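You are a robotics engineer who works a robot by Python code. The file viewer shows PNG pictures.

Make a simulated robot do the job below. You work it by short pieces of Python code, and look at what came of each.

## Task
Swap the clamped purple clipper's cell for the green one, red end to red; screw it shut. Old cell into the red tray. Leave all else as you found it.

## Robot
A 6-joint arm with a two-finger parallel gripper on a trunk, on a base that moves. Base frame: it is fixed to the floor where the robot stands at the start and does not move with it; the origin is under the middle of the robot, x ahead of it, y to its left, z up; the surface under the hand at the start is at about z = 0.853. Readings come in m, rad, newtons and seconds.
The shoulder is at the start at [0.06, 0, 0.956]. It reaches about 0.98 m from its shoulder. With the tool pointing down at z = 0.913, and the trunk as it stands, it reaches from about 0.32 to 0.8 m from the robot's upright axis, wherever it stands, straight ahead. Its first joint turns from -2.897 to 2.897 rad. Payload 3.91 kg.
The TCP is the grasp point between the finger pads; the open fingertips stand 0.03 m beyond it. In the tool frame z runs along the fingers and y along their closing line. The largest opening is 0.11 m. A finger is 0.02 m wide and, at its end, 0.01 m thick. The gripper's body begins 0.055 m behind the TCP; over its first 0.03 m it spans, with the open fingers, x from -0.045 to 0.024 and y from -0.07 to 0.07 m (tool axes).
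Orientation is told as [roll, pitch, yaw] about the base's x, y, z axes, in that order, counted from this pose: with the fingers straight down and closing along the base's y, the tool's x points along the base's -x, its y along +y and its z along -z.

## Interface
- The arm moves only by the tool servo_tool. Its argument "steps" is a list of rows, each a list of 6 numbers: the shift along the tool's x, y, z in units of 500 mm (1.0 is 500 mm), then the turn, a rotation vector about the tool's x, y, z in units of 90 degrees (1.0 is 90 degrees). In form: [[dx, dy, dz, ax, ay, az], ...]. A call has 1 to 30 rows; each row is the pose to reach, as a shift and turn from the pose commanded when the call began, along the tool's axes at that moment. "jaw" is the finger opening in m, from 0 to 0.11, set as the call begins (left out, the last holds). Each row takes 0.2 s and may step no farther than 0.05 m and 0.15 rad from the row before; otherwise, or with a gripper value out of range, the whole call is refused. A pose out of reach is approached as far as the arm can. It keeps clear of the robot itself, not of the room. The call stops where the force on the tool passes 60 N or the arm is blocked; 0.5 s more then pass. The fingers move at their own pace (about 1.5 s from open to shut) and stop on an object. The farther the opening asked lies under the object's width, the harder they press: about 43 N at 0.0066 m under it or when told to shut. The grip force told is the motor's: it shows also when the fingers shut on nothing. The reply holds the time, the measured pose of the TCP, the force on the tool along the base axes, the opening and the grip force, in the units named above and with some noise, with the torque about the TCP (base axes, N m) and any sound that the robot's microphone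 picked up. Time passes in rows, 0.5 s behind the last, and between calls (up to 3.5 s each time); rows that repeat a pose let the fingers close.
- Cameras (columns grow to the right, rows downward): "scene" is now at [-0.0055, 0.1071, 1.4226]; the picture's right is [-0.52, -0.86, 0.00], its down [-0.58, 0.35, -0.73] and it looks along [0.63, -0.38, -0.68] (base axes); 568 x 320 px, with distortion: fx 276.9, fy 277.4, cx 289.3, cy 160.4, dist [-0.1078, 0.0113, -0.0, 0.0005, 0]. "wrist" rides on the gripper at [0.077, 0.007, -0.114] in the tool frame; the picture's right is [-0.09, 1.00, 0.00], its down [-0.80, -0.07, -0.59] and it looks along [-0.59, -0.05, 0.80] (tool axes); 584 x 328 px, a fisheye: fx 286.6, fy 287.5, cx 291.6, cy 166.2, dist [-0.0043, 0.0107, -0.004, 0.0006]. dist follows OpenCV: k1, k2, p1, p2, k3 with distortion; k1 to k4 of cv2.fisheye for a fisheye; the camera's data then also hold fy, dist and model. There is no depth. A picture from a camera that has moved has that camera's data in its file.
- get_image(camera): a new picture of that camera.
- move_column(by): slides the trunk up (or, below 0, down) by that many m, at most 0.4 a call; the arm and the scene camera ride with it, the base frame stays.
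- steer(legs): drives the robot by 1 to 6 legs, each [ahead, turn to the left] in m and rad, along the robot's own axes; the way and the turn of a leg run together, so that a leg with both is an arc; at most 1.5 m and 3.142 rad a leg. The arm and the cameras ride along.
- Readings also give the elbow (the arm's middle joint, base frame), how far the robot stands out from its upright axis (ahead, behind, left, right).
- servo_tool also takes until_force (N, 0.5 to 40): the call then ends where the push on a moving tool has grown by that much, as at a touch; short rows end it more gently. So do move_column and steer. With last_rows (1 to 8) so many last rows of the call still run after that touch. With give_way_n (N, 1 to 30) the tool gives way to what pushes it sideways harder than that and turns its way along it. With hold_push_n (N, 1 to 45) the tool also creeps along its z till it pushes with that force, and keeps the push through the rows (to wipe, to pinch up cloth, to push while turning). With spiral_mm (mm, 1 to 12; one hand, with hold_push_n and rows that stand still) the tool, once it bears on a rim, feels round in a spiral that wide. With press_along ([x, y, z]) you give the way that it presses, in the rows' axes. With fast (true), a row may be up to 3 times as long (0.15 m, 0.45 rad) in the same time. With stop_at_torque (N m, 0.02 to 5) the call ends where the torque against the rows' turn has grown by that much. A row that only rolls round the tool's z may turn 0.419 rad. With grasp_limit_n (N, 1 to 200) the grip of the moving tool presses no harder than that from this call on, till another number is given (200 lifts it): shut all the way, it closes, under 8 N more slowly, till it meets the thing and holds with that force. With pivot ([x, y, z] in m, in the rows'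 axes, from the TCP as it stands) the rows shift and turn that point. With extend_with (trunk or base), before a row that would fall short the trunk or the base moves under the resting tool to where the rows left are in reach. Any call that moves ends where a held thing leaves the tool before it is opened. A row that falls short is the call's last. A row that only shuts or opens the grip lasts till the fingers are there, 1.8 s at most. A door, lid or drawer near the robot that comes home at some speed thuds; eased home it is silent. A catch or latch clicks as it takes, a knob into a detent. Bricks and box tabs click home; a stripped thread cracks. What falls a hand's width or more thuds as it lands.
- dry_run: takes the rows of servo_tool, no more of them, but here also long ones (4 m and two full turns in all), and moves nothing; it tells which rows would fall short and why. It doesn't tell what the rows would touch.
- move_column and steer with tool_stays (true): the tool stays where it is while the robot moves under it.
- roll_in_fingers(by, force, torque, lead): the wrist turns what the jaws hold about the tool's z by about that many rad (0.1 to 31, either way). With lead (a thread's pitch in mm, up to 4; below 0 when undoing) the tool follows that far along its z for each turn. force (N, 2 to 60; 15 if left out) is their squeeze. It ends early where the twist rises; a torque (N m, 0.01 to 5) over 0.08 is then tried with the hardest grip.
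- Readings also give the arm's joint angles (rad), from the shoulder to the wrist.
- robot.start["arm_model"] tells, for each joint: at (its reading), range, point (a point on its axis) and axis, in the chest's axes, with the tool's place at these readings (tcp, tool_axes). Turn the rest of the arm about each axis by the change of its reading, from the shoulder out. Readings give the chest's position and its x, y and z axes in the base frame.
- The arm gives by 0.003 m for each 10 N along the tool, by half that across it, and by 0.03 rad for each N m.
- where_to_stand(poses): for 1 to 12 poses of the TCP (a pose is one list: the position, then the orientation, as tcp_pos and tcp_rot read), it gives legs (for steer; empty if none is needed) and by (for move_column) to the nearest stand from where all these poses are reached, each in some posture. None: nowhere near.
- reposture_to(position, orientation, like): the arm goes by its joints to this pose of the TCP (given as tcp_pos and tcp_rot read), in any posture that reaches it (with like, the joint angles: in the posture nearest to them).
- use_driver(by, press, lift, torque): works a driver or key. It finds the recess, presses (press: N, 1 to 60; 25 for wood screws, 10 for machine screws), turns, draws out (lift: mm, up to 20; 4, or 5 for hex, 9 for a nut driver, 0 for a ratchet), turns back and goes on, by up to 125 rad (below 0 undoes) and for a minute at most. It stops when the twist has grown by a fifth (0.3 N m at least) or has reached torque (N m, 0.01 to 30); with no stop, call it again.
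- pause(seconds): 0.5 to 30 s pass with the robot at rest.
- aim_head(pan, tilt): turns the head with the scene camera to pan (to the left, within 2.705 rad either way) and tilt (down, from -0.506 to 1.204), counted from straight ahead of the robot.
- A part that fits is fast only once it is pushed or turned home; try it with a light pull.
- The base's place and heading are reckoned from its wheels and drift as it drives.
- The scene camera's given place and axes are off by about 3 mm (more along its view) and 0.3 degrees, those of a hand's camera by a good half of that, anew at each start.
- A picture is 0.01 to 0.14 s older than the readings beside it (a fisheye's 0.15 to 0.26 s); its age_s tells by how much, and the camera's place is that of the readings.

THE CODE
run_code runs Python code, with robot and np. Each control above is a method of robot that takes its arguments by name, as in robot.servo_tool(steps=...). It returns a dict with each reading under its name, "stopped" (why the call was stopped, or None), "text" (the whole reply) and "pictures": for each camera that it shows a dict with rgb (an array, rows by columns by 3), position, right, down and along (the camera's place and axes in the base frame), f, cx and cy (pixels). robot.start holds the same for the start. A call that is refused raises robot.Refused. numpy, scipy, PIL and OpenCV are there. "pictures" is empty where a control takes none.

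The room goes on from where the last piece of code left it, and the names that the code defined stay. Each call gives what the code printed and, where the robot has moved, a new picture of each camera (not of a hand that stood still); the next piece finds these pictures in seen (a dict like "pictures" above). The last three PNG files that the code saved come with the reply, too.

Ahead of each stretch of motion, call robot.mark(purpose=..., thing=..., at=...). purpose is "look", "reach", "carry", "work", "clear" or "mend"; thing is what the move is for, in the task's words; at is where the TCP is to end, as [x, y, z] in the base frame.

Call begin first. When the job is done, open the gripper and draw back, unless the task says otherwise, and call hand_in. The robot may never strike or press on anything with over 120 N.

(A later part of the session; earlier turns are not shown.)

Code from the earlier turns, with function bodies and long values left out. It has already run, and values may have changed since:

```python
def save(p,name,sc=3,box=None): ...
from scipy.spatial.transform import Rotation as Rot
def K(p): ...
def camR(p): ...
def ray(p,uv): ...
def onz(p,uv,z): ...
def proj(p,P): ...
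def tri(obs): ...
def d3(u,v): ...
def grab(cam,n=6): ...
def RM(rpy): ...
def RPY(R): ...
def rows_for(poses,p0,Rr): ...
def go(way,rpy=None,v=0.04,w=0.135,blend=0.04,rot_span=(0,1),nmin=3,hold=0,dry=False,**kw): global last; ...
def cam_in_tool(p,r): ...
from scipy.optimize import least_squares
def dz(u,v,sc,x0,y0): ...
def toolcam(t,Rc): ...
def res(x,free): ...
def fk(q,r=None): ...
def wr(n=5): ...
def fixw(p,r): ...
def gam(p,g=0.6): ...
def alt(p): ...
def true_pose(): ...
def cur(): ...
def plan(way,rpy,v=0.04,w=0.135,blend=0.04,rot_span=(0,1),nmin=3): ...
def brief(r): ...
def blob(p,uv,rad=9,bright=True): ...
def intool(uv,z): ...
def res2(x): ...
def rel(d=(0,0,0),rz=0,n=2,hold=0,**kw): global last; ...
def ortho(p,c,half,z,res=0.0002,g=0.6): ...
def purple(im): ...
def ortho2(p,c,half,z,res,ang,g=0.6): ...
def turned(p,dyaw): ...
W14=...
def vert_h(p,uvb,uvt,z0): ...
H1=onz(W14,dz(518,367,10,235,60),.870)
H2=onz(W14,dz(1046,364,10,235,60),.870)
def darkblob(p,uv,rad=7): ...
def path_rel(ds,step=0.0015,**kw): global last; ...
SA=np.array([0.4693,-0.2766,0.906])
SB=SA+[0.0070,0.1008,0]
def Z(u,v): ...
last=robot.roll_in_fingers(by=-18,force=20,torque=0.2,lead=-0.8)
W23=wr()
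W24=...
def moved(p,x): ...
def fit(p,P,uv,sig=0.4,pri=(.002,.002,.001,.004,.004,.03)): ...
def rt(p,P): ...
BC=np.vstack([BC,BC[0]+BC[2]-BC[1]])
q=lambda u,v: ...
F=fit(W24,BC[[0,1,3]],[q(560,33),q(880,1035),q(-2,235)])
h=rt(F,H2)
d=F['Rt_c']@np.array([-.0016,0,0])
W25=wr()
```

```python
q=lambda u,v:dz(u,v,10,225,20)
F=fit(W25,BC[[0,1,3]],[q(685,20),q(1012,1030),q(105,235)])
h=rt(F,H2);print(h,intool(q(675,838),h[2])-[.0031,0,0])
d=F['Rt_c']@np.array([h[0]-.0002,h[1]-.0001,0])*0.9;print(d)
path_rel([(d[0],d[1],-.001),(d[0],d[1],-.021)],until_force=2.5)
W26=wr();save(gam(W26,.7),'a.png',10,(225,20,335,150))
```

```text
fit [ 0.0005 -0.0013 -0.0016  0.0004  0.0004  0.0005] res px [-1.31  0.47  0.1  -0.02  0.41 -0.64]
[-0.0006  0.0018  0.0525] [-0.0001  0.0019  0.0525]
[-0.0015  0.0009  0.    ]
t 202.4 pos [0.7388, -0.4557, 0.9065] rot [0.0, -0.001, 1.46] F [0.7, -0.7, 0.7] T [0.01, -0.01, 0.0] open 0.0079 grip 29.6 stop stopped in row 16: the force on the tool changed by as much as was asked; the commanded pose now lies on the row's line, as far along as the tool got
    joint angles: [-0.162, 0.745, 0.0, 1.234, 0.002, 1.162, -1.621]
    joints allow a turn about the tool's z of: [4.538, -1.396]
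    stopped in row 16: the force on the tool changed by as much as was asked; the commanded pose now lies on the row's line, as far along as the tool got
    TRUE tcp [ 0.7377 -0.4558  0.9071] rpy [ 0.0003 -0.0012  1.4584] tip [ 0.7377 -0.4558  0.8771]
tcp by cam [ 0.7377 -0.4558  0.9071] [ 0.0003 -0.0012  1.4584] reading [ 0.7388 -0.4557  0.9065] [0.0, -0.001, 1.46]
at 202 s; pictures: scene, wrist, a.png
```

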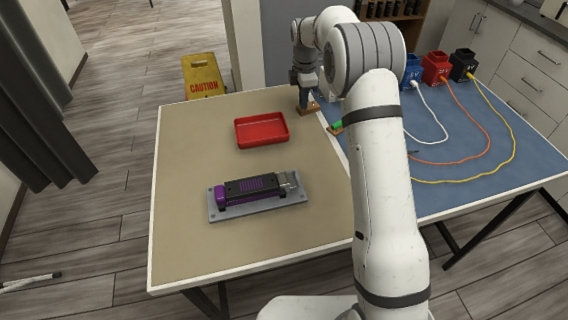

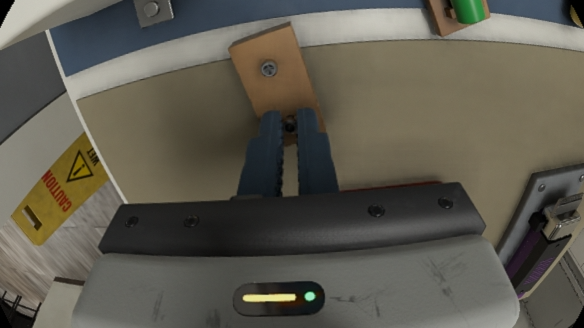

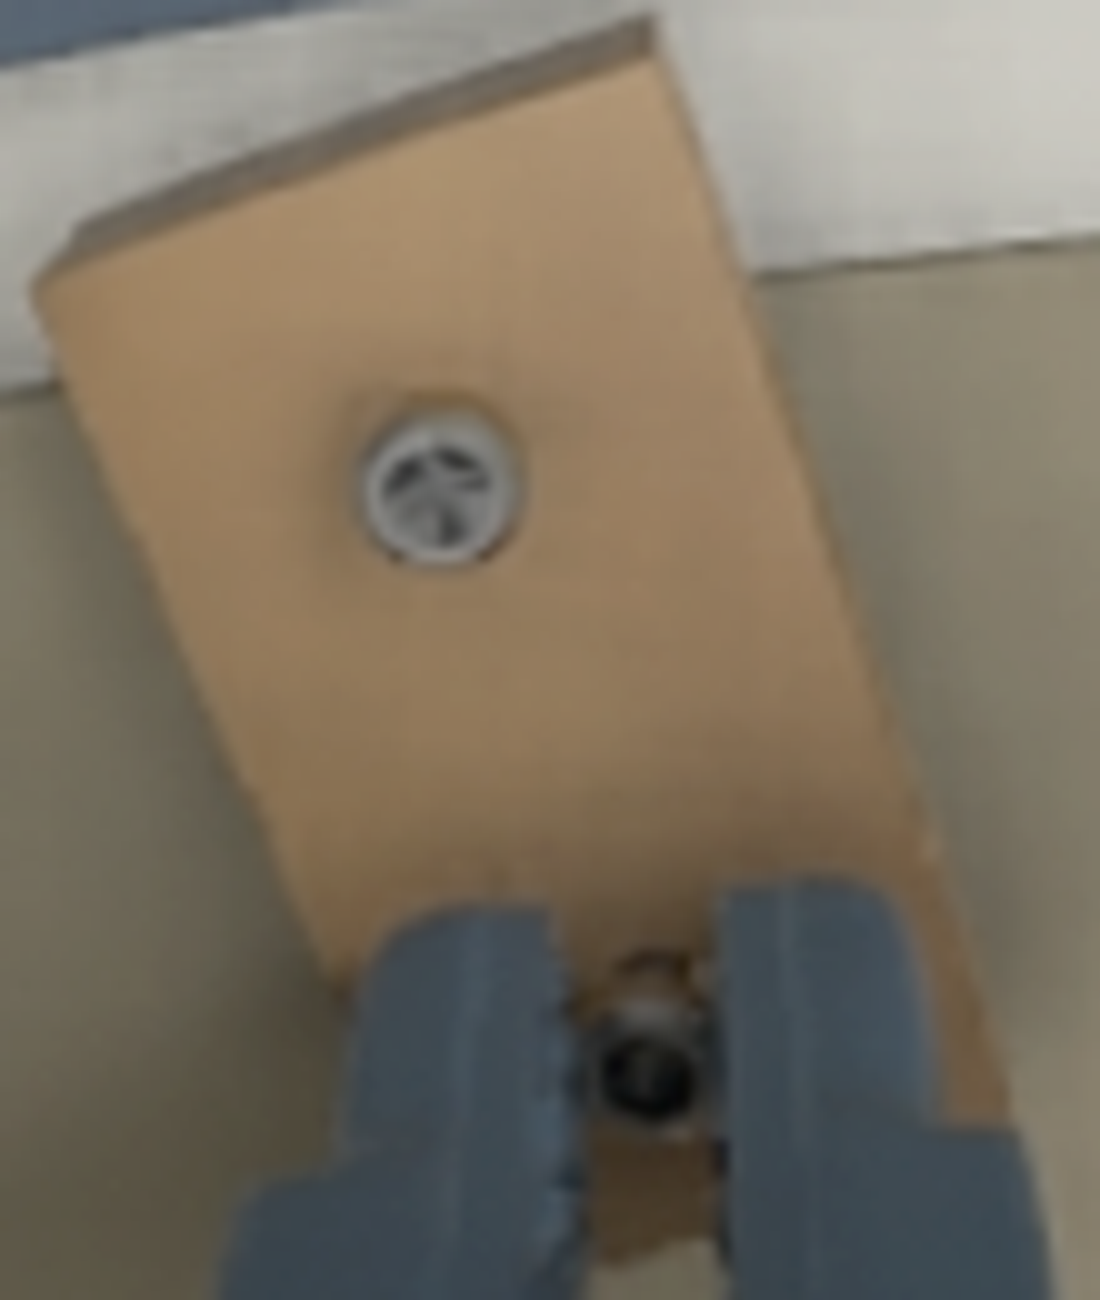

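```python
robot.mark(purpose="clear",thing="second screw in the block",at=[0.738,-0.456,0.93])
rel(n=1,jaw=0.018)
W27=wr();save(gam(W27,.7),'a.png',10,(225,20,335,150))
CC=(SA+SB)/2
robot.mark(purpose="reach",thing="the clipper's cover",at=[CC[0],CC[1],0.921])
p,_=cur()
go([[p[0],p[1],0.97],[CC[0]+.005,CC[1]-.005,0.99],[CC[0],CC[1],0.943]],[0,0,1.505],blend=0.045,jaw=0.062)
W28=wr();save(gam(W28),'b.png',7,(190,0,400,210))
```

```text
t 203.0 pos [0.7382, -0.4545, 0.9057] rot [0.0, -0.001, 1.46] F [0.1, 0.0, 0.4] T [-0.03, -0.03, 0.03] open 0.0179 grip 0.0 stop None
    mean force: [-0.25, -0.17, 0.49]
    joint angles: [-0.162, 0.744, 0.0, 1.239, 0.002, 1.159, -1.621]
    joints allow a turn about the tool's z of: [4.538, -1.396]
    TRUE tcp [ 0.7368 -0.4555  0.906 ] rpy [-0.0016 -0.0015  1.4582] tip [ 0.7369 -0.4555  0.876 ]
tcp by cam [ 0.7368 -0.4555  0.906 ] [-0.0016 -0.0015  1.4582] reading [ 0.7382 -0.4545  0.9057] [0.0, -0.001, 1.46]
t 206.3 pos [0.4738, -0.2242, 0.9429] rot [0.004, 0.002, 1.501] F [-0.2, -0.1, -0.2] T [0.02, -0.02, -0.04] open 0.0627 grip 0.1 stop None
    joint angles: [-0.644, 0.126, 0.0, 2.119, -0.003, 0.901, -1.18]
    joints allow a turn about the tool's z of: [4.189, -1.745]
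    TRUE tcp [ 0.4719 -0.2253  0.9412] rpy [0.0025 0.0045 1.5019] tip [ 0.4718 -0.2254  0.9112]
tcp by cam [ 0.4719 -0.2253  0.9412] [0.0025 0.0045 1.5019] reading [ 0.4738 -0.2242  0.9429] [0.004, 0.002, 1.501]
at 206 s; pictures: scene, wrist, a.png, b.png
```

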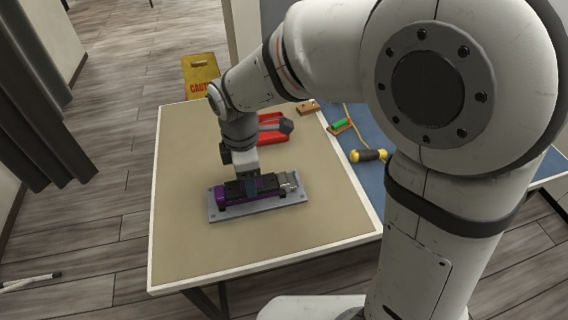

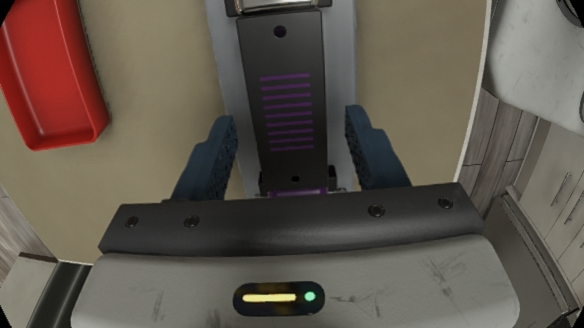

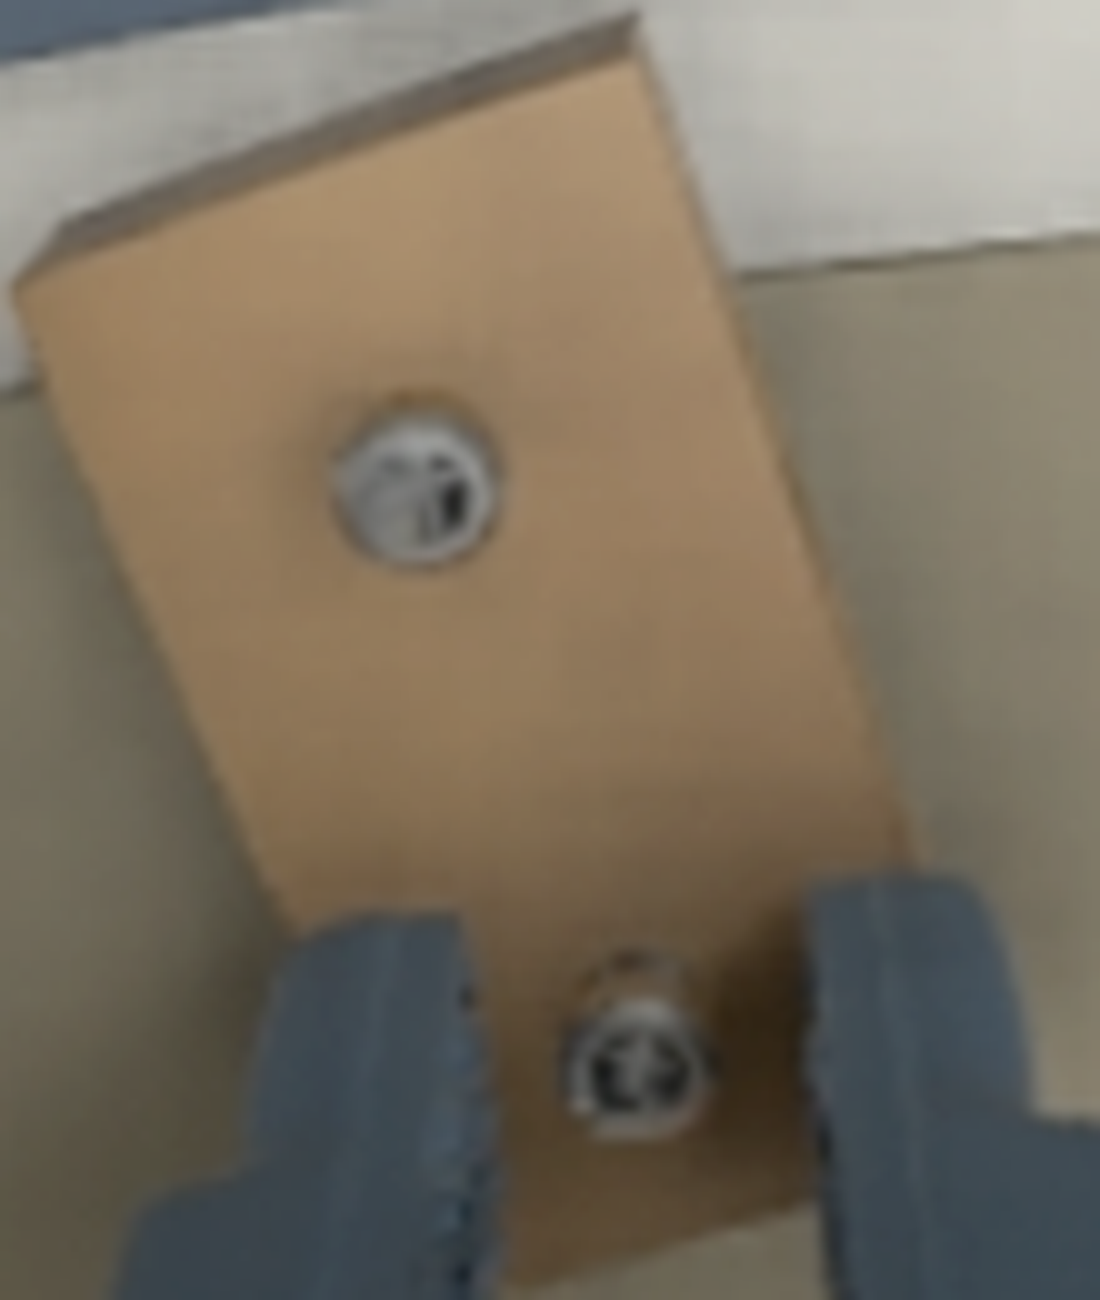

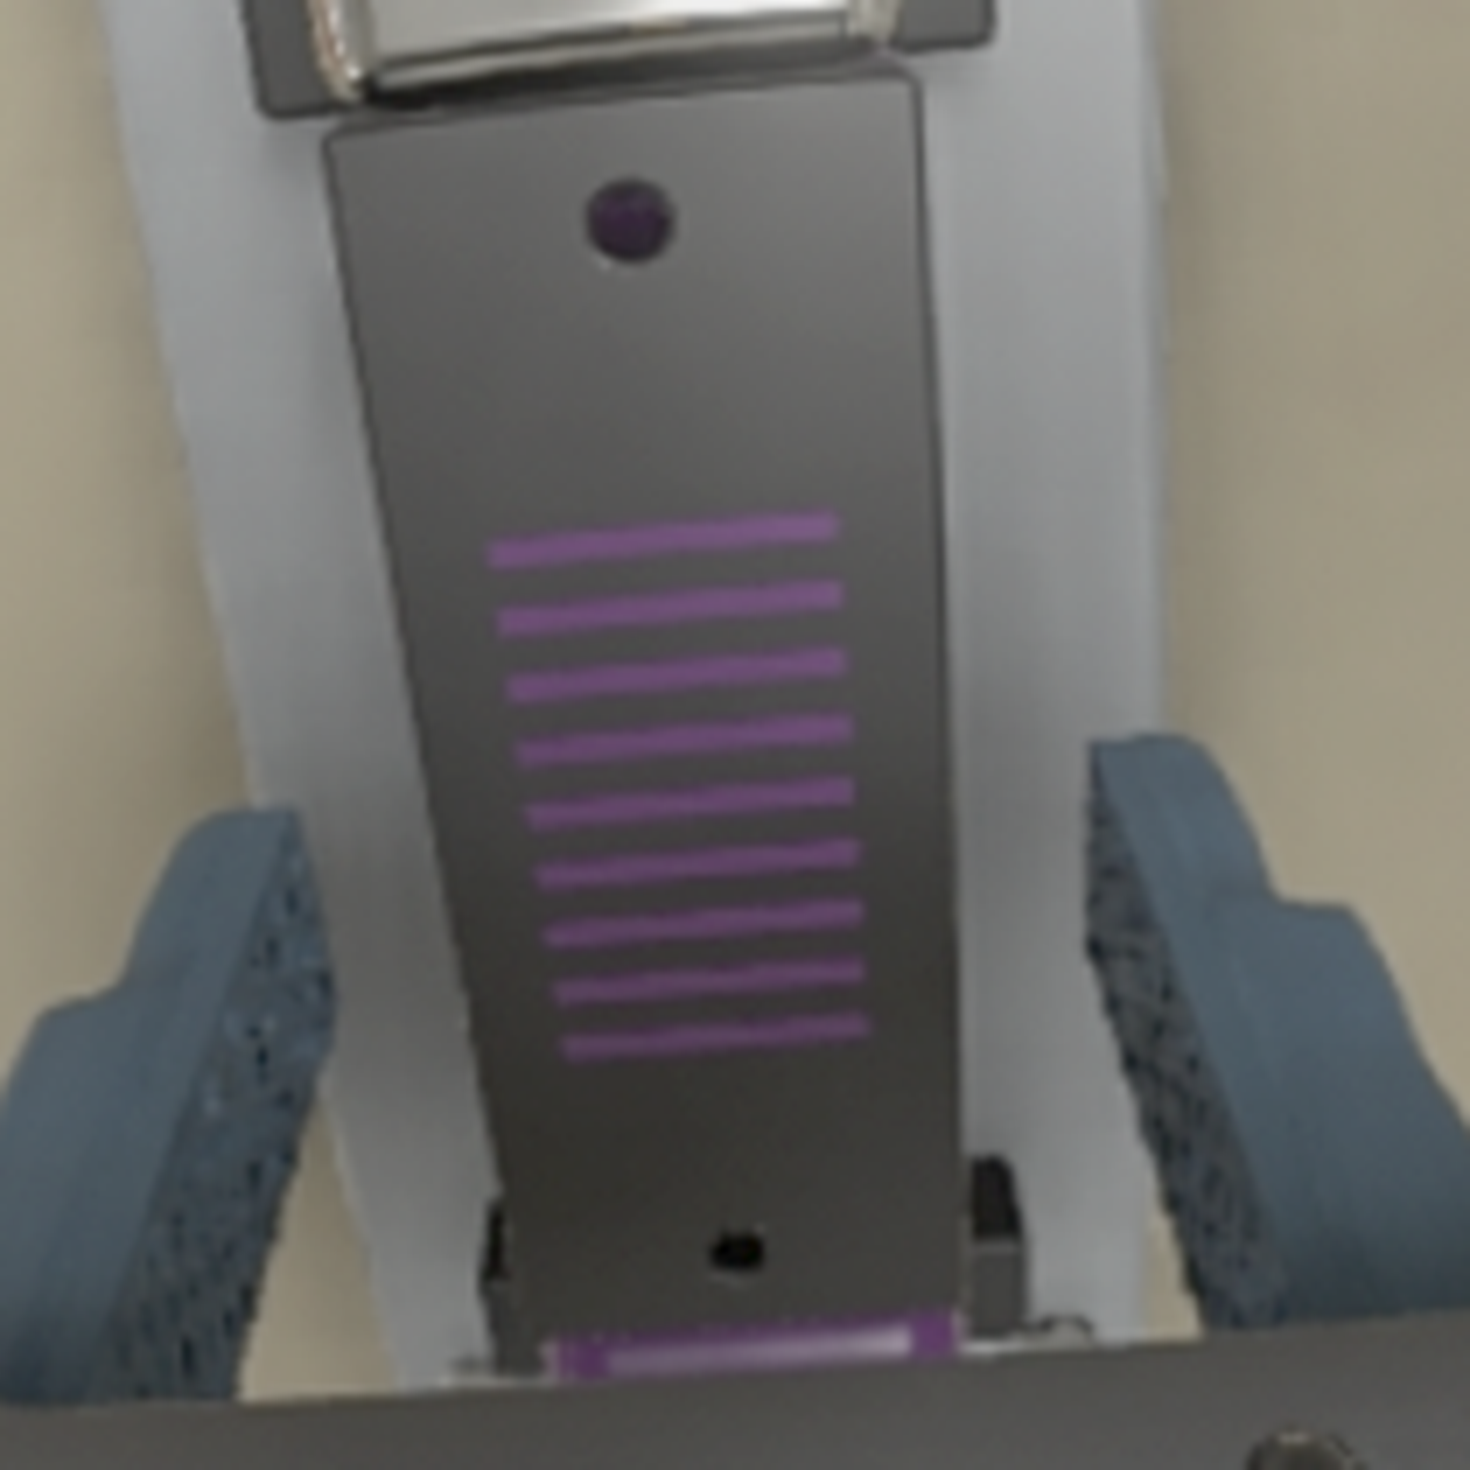

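```python
HA=np.r_[SA[:2],.903];HB=np.r_[SB[:2],.903]
q=lambda u,v:dz(u,v,7,190,0)
F=fit(W28,[HA,HB],[q(631,221),q(738,1252)])
a,b=rt(F,HA),rt(F,HB);print(a,b,F['tcp_c'],RPY(F['Rt_c']))
print([intool(q(*u),a[2]) for u in [(325,135),(918,72),(500,1190),(960,1140)]])
ang=np.arctan2((a-b)[1],(a-b)[0]);m=(a+b)/2;print(ang,m)
d=F['Rt_c']@np.array([m[0],m[1],0])*0.6
rel((d[0],d[1],0.9205-F['tcp_c'][2]),rz=ang,n=4,until_force=5)
W29=wr();save(gam(W29),'b.png',7,(190,0,400,210))
```

```text
fit [ 0.0006  0.0006  0.0028  0.0012 -0.0002  0.0006] res px [-0.02 -0.12  0.01  0.24]
[ 0.0519 -0.0005  0.0412] [-0.0491 -0.0006  0.0408] [ 0.4724 -0.2246  0.944 ] [0.0024 0.0032 1.5025]
[array([ 0.0617, -0.0231,  0.0412]), array([0.062 , 0.0222, 0.0412]), array([-0.0393, -0.0234,  0.0412]), array([-0.0372,  0.022 ,  0.0412])]
0.0010495154638459432 [ 0.0014 -0.0006  0.041 ]
t 207.7 pos [0.4768, -0.2257, 0.9184] rot [0.004, 0.002, 1.499] F [-0.2, 0.0, 0.3] T [0.0, -0.02, 0.01] open 0.0627 grip 0.1 stop None
    joint angles: [-0.637, 0.164, 0.0, 2.145, -0.002, 0.836, -1.187]
    joints allow a turn about the tool's z of: [4.189, -1.745]
    TRUE tcp [ 0.4752 -0.227   0.9182] rpy [0.0005 0.0031 1.5024] tip [ 0.4751 -0.2271  0.8882]
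tcp by cam [ 0.4752 -0.227   0.9182] [0.0005 0.0031 1.5024] reading [ 0.4768 -0.2257  0.9184] [0.004, 0.002, 1.499]
at 208 s; pictures: scene, wrist, b.png
```

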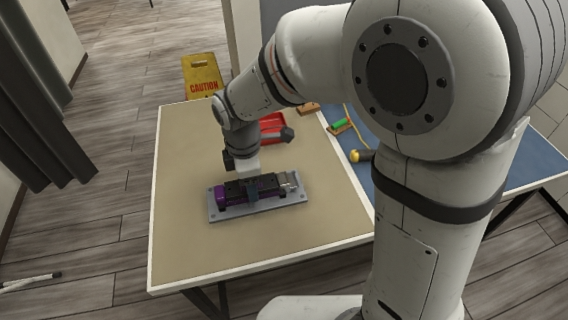

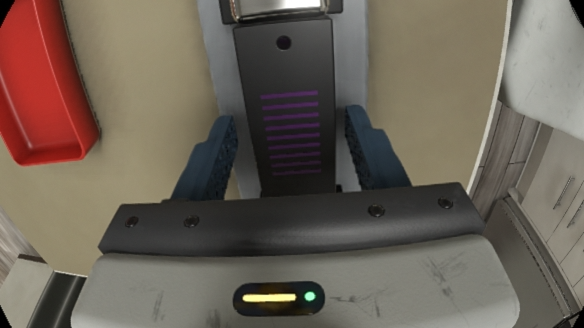

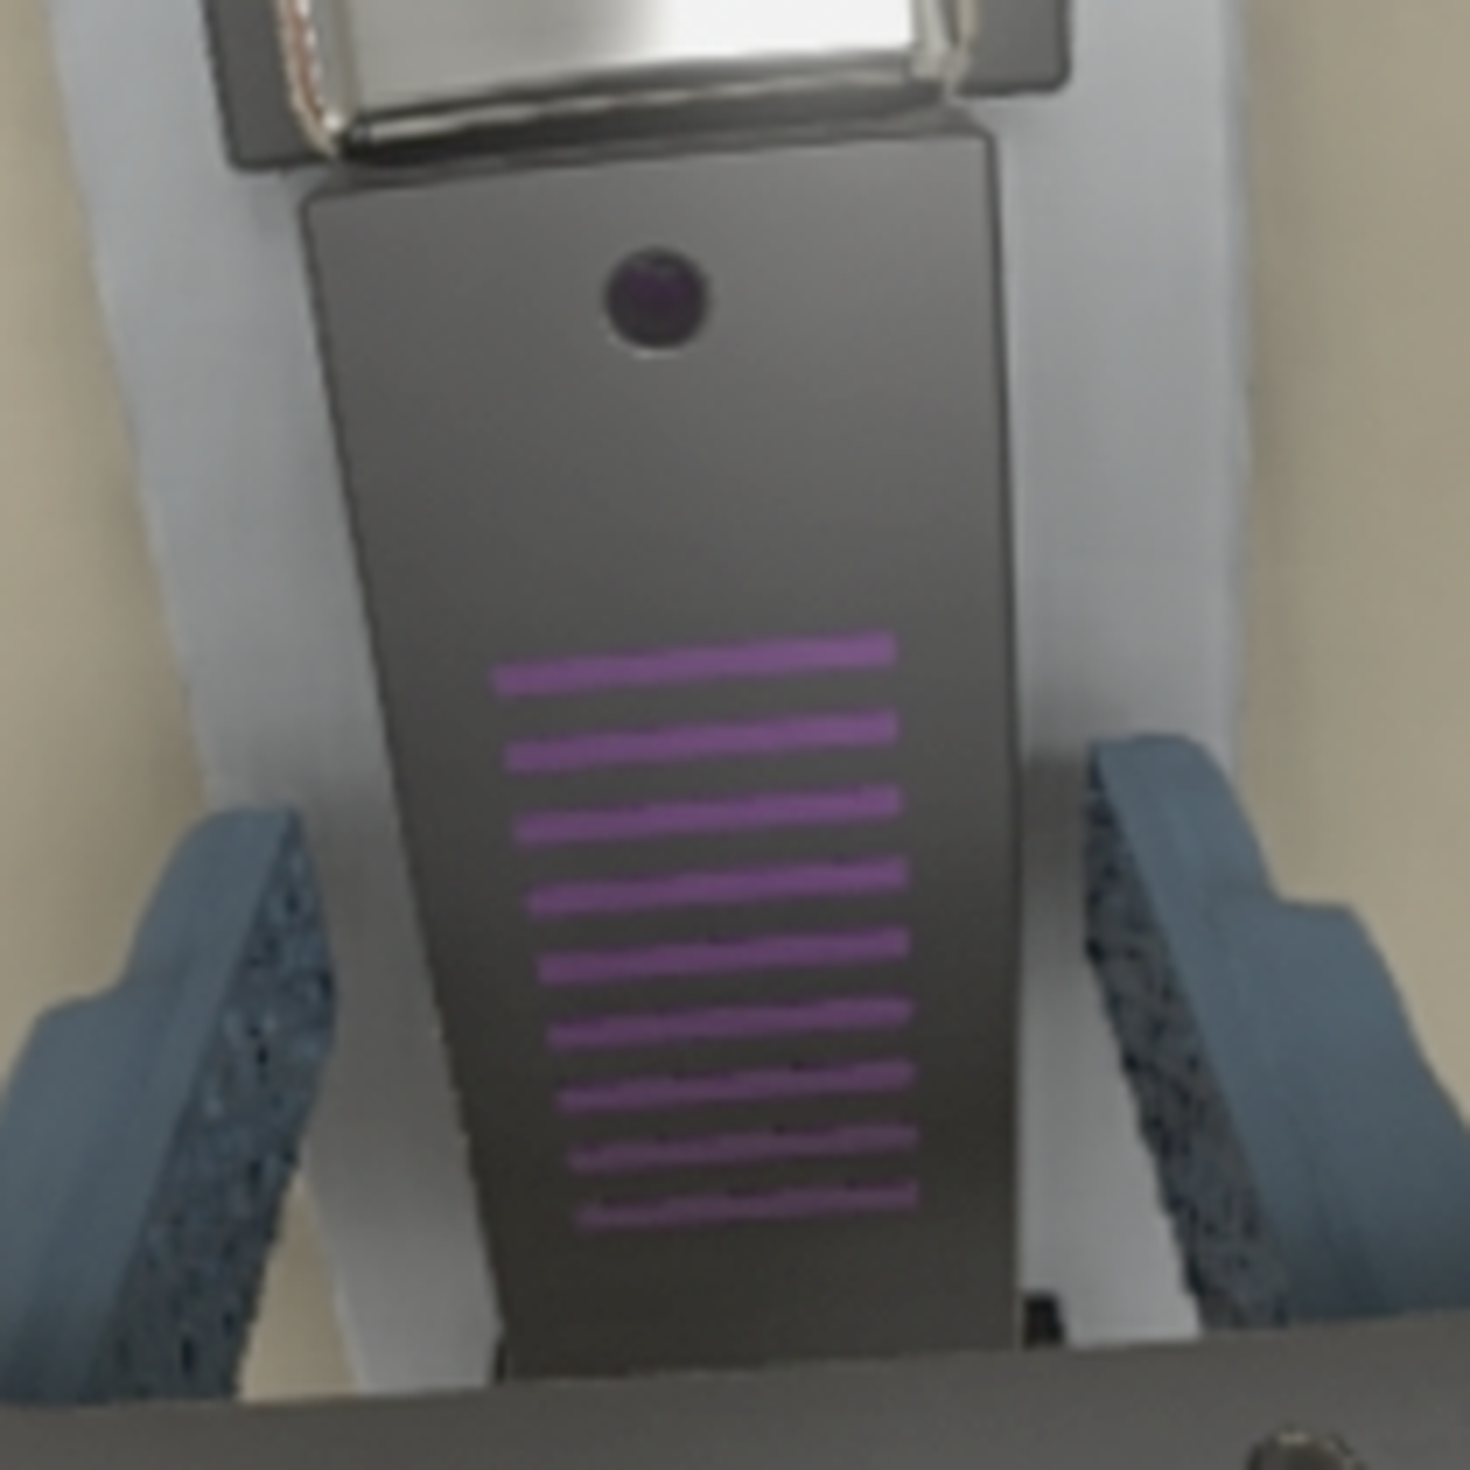

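```python
F28=F
CP=onz(F28,[q(*u) for u in [(631,221),(325,135),(918,72),(487,556),(839,524),(563,1049),(868,1024)]],.903)
F=fit(W29,CP,[q(*u) for u in [(657,299),(301,200),(997,127),(492,681),(896,647),(576,1219),(918,1193)]])
a,b=rt(F,HA),rt(F,HB);ang=np.arctan2((a-b)[1],(a-b)[0]);m=(a+b)/2;print(ang,m,F['tcp_c'])
d=F['Rt_c']@np.array([0,m[1],0])
rel((d[0],d[1],max(0,0.9205-F['tcp_c'][2])),n=1,hold=5,jaw=0.0,grasp_limit_n=20)
W30=wr();save(gam(W30),'b.png',7,(190,0,400,210))
```

```text
fit [-0.0004  0.0006  0.0016  0.0008  0.0001  0.0008] res px [ 0.23 -0.06 -0.02 -0.44 -0.23  0.01 -0.09  0.18 -0.02  0.14  0.27  0.04 -0.08  0.07]
0.0016583631302740179 [-0.0001  0.002   0.0168] [ 0.4748 -0.2264  0.9198]
t 209.3 pos [0.473, -0.225, 0.9192] rot [0.005, 0.002, 1.501] F [-0.2, 0.5, -0.1] T [0.03, -0.01, 0.0] open 0.0452 grip 21.0 stop None
    mean force: [0.15, 0.03, 0.17]
    joint angles: [-0.641, 0.159, 0.0, 2.149, -0.002, 0.84, -1.185]
    joints allow a turn about the tool's z of: [4.189, -1.745]
    TRUE tcp [ 0.4714 -0.2256  0.9192] rpy [0.0037 0.0037 1.5028] tip [ 0.4713 -0.2257  0.8892]
tcp by cam [ 0.4714 -0.2256  0.9192] [0.0037 0.0037 1.5028] reading [ 0.473  -0.225   0.9192] [0.005, 0.002, 1.501]
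at 209 s; pictures: scene, wrist, b.png
```

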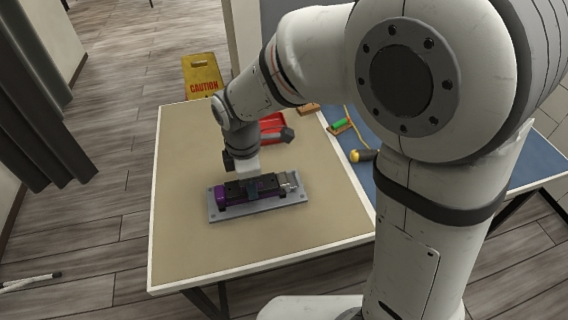

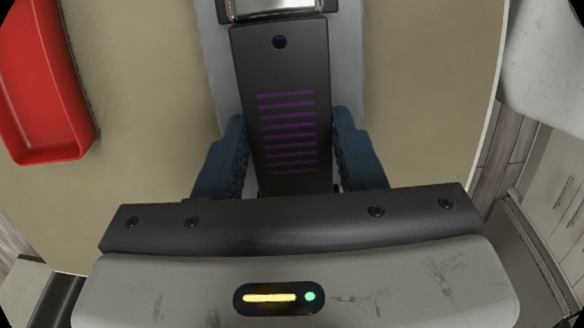

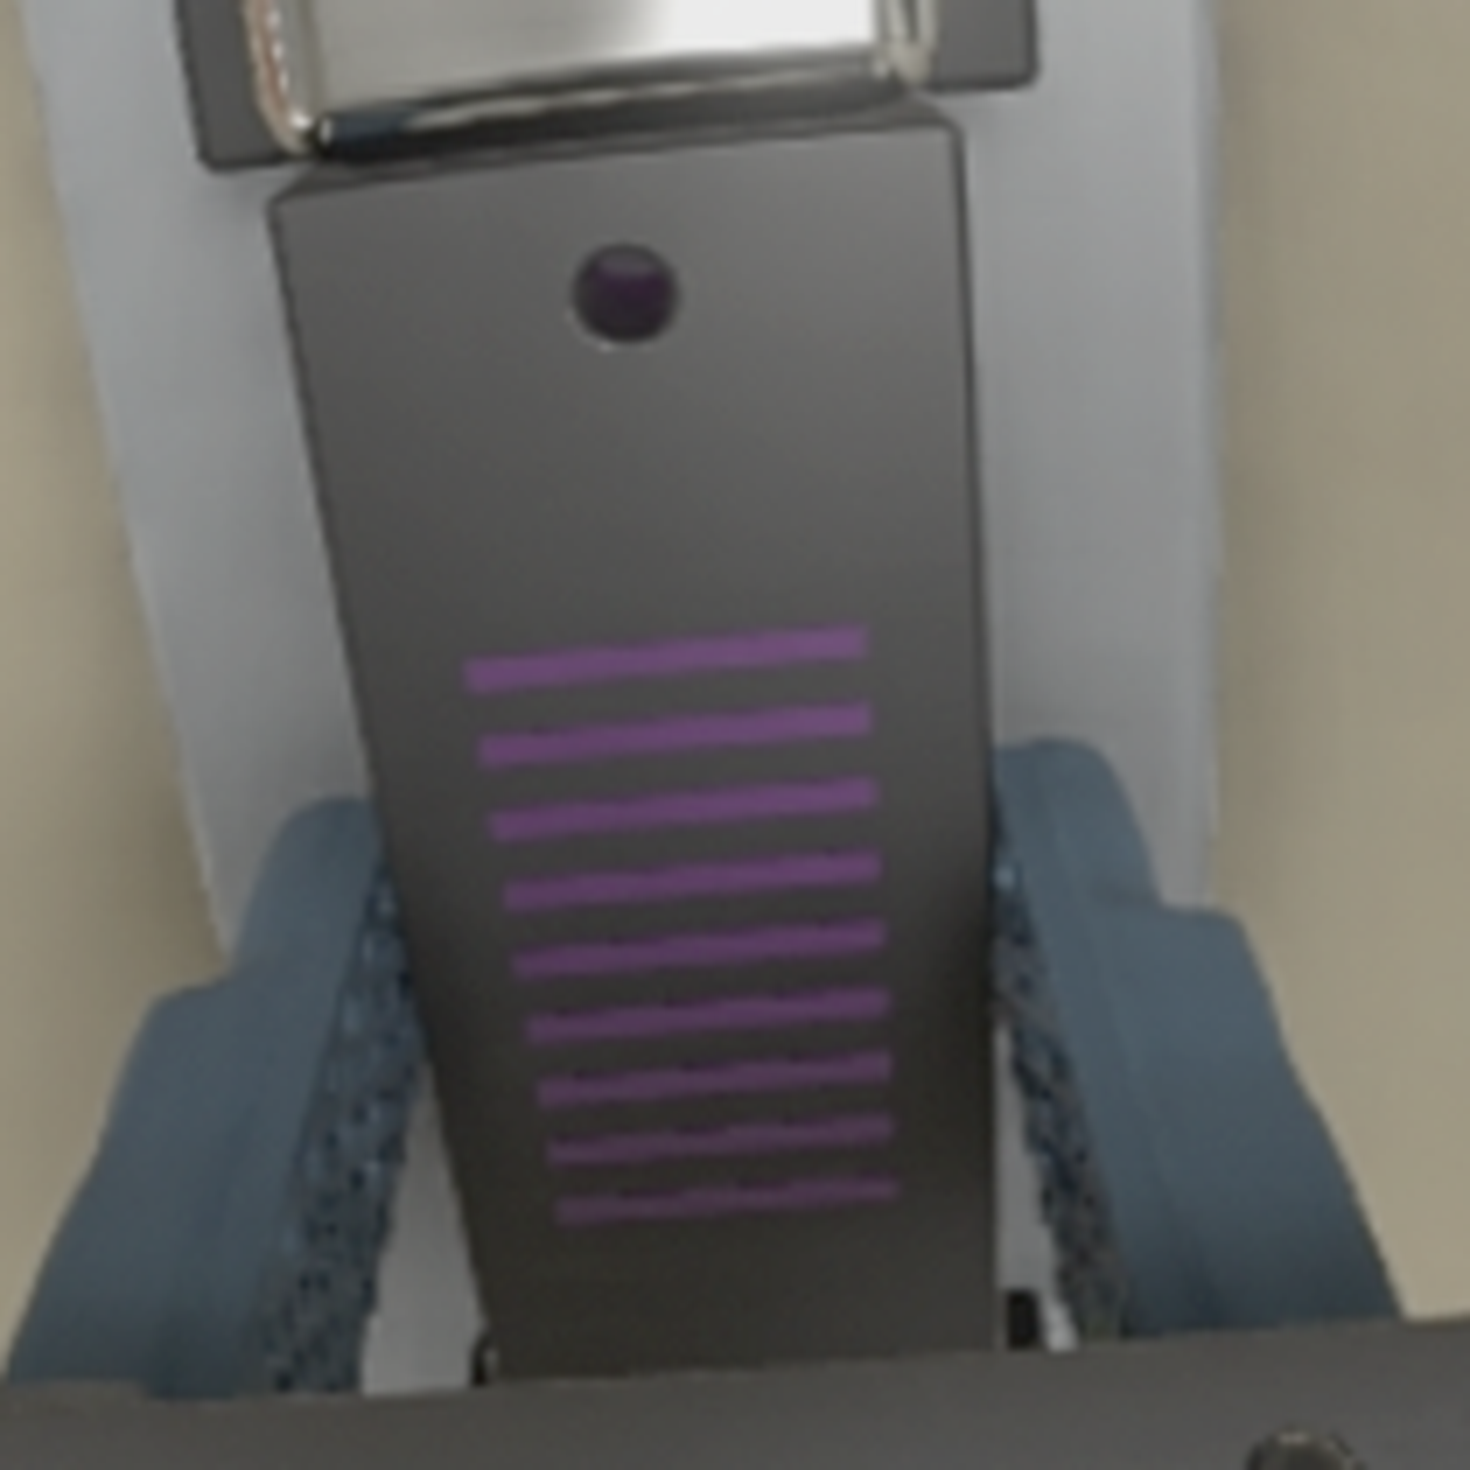

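```python
PARK=np.array([0.59,-0.17])
robot.mark(purpose="carry",thing="the clipper's cover to a free spot on the table",at=[0.59,-0.17,0.888])
rel((0,0,0.032),n=5,until_force=8)
W31=wr();save(gam(W31),'a.png',7,(190,0,400,210))
S5=grab('scene');save(gam(S5,.7),'b.png',12,(200,140,320,230))
```

```text
t 211.0 pos [0.473, -0.2264, 0.9508] rot [0.004, 0.002, 1.499] F [-0.7, -0.7, 0.4] T [0.02, 0.0, -0.04] open 0.0452 grip 20.4 stop None
    joint angles: [-0.641, 0.106, 0.0, 2.11, -0.002, 0.929, -1.185]
    joints allow a turn about the tool's z of: [4.189, -1.745]
    TRUE tcp [ 0.4705 -0.227   0.9515] rpy [0.0026 0.0034 1.5028] tip [ 0.4704 -0.2271  0.9215]
tcp by cam [ 0.4705 -0.227   0.9515] [0.0026 0.0034 1.5028] reading [ 0.473  -0.2264  0.9508] [0.004, 0.002, 1.499]
at 211 s; pictures: scene, wrist, a.png, b.png
```

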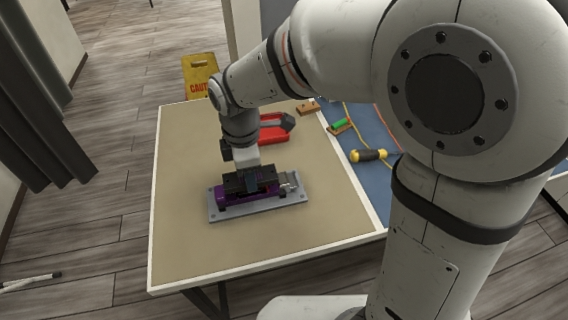

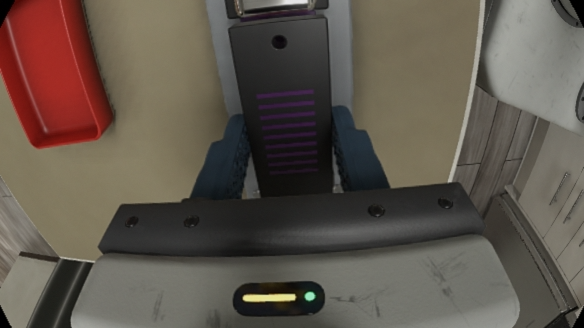

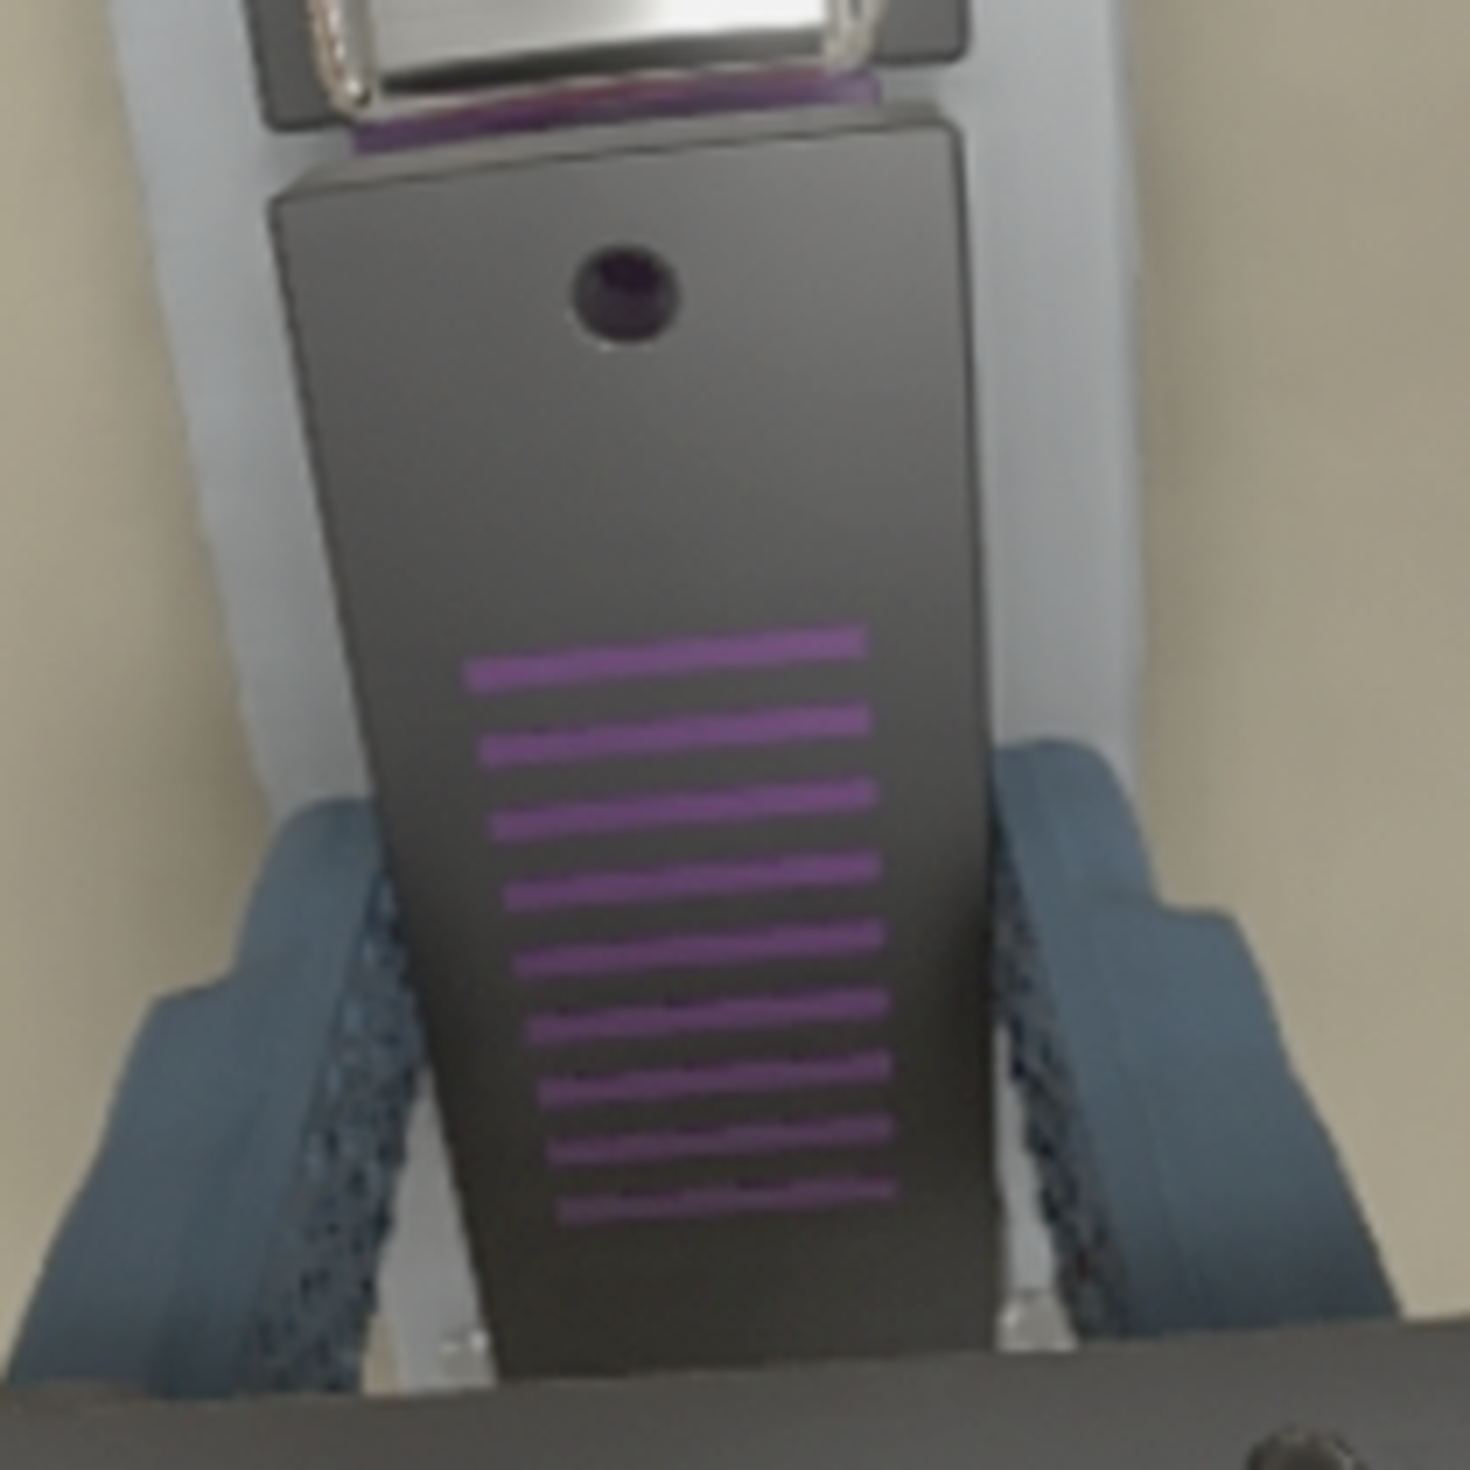

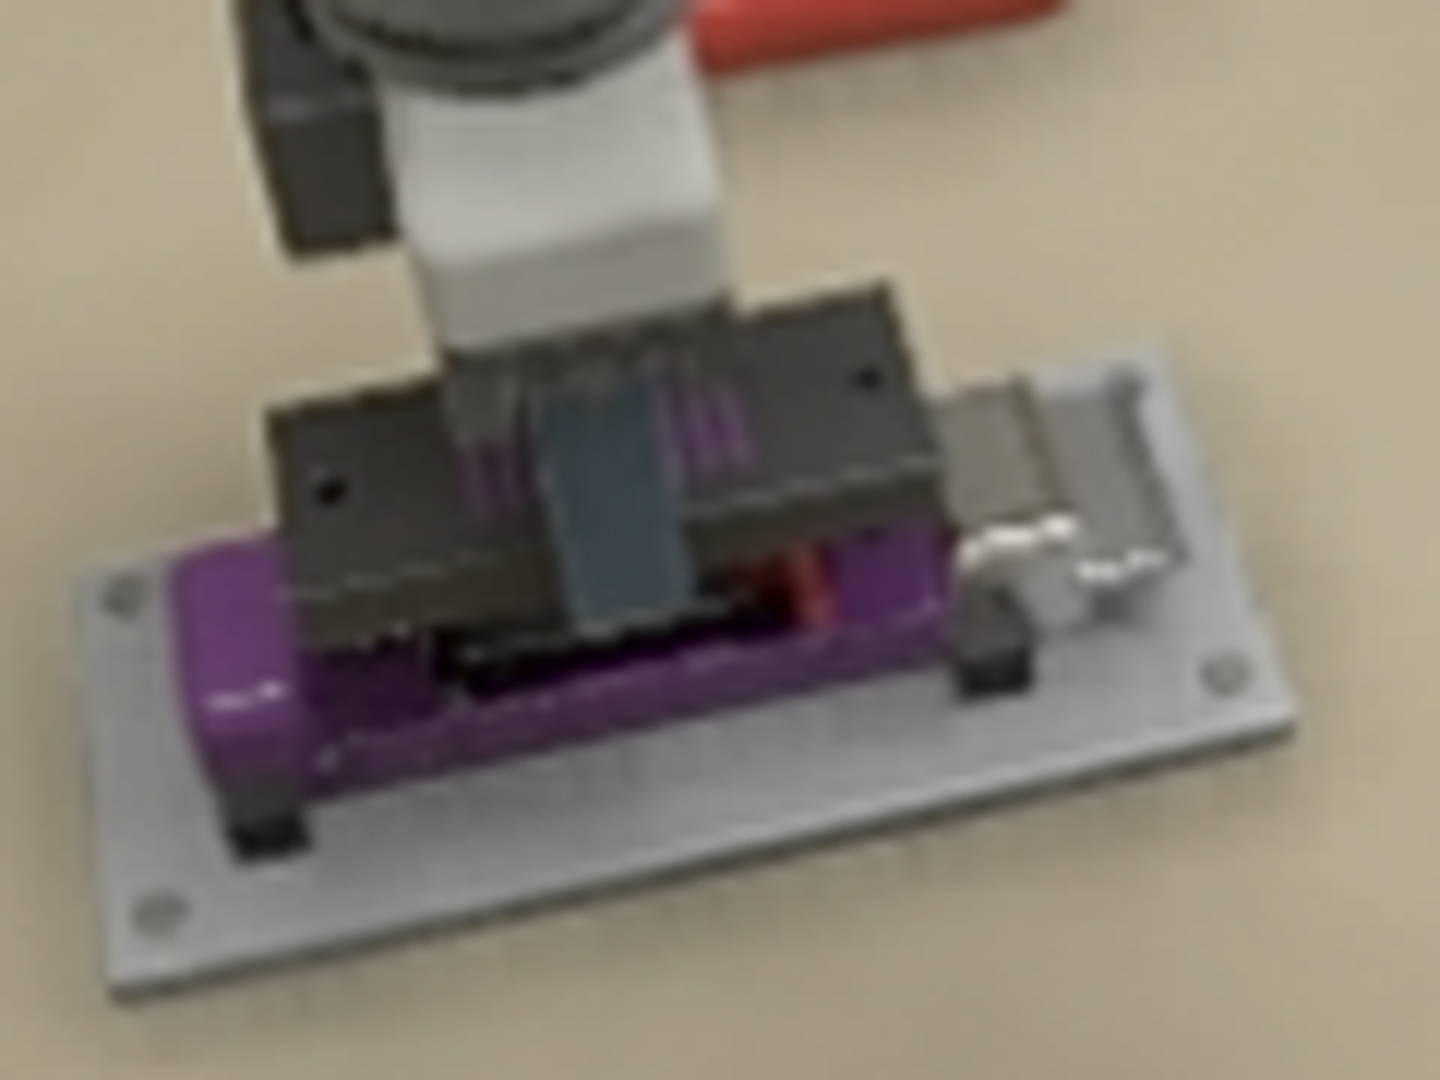

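```python
p,_=cur()
go([[PARK[0],PARK[1],0.96],[PARK[0],PARK[1],0.896]],[0,0,1.503],blend=0.04)
rel((0,0,-0.016),n=8,until_force=2.5)
W32=wr();save(gam(W32),'a.png',3)
S6=grab('scene');save(gam(S6,.6),'b.png',12,(200,140,320,230))
```

```text
t 213.0 pos [0.5921, -0.1672, 0.8978] rot [-0.004, -0.001, 1.503] F [0.0, -0.2, -0.8] T [0.01, 0.0, -0.03] open 0.0452 grip 21.3 stop None
    joint angles: [-0.674, 0.461, 0.0, 1.761, -0.002, 0.916, -1.152]
    joints allow a turn about the tool's z of: [4.189, -1.745]
    TRUE tcp [ 0.5908 -0.1679  0.8987] rpy [-0.0038 -0.0004  1.5007] tip [ 0.5909 -0.1679  0.8687]
t 215.0 pos [0.591, -0.1687, 0.8844] rot [-0.002, -0.001, 1.503] F [-0.4, -0.8, 0.7] T [-0.06, 0.0, -0.02] open 0.0452 grip 20.3 stop stopped in row 7: the force on the tool changed by as much as was asked; the commanded pose now lies on the row's line, as far along as the tool got
    joint angles: [-0.674, 0.478, 0.0, 1.772, -0.002, 0.89, -1.152]
    joints allow a turn about the tool's z of: [4.189, -1.745]
    stopped in row 7: the force on the tool changed by as much as was asked; the commanded pose now lies on the row's line, as far along as the tool got
    TRUE tcp [ 0.5895 -0.1689  0.8854] rpy [-0.0012  0.0008  1.5014] tip [ 0.5896 -0.1689  0.8554]
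tcp by cam [ 0.5895 -0.1689  0.8854] [-0.0012  0.0008  1.5014] reading [ 0.591  -0.1687  0.8844] [-0.002, -0.001, 1.503]
at 215 s; pictures: scene, wrist, a.png, b.png
```

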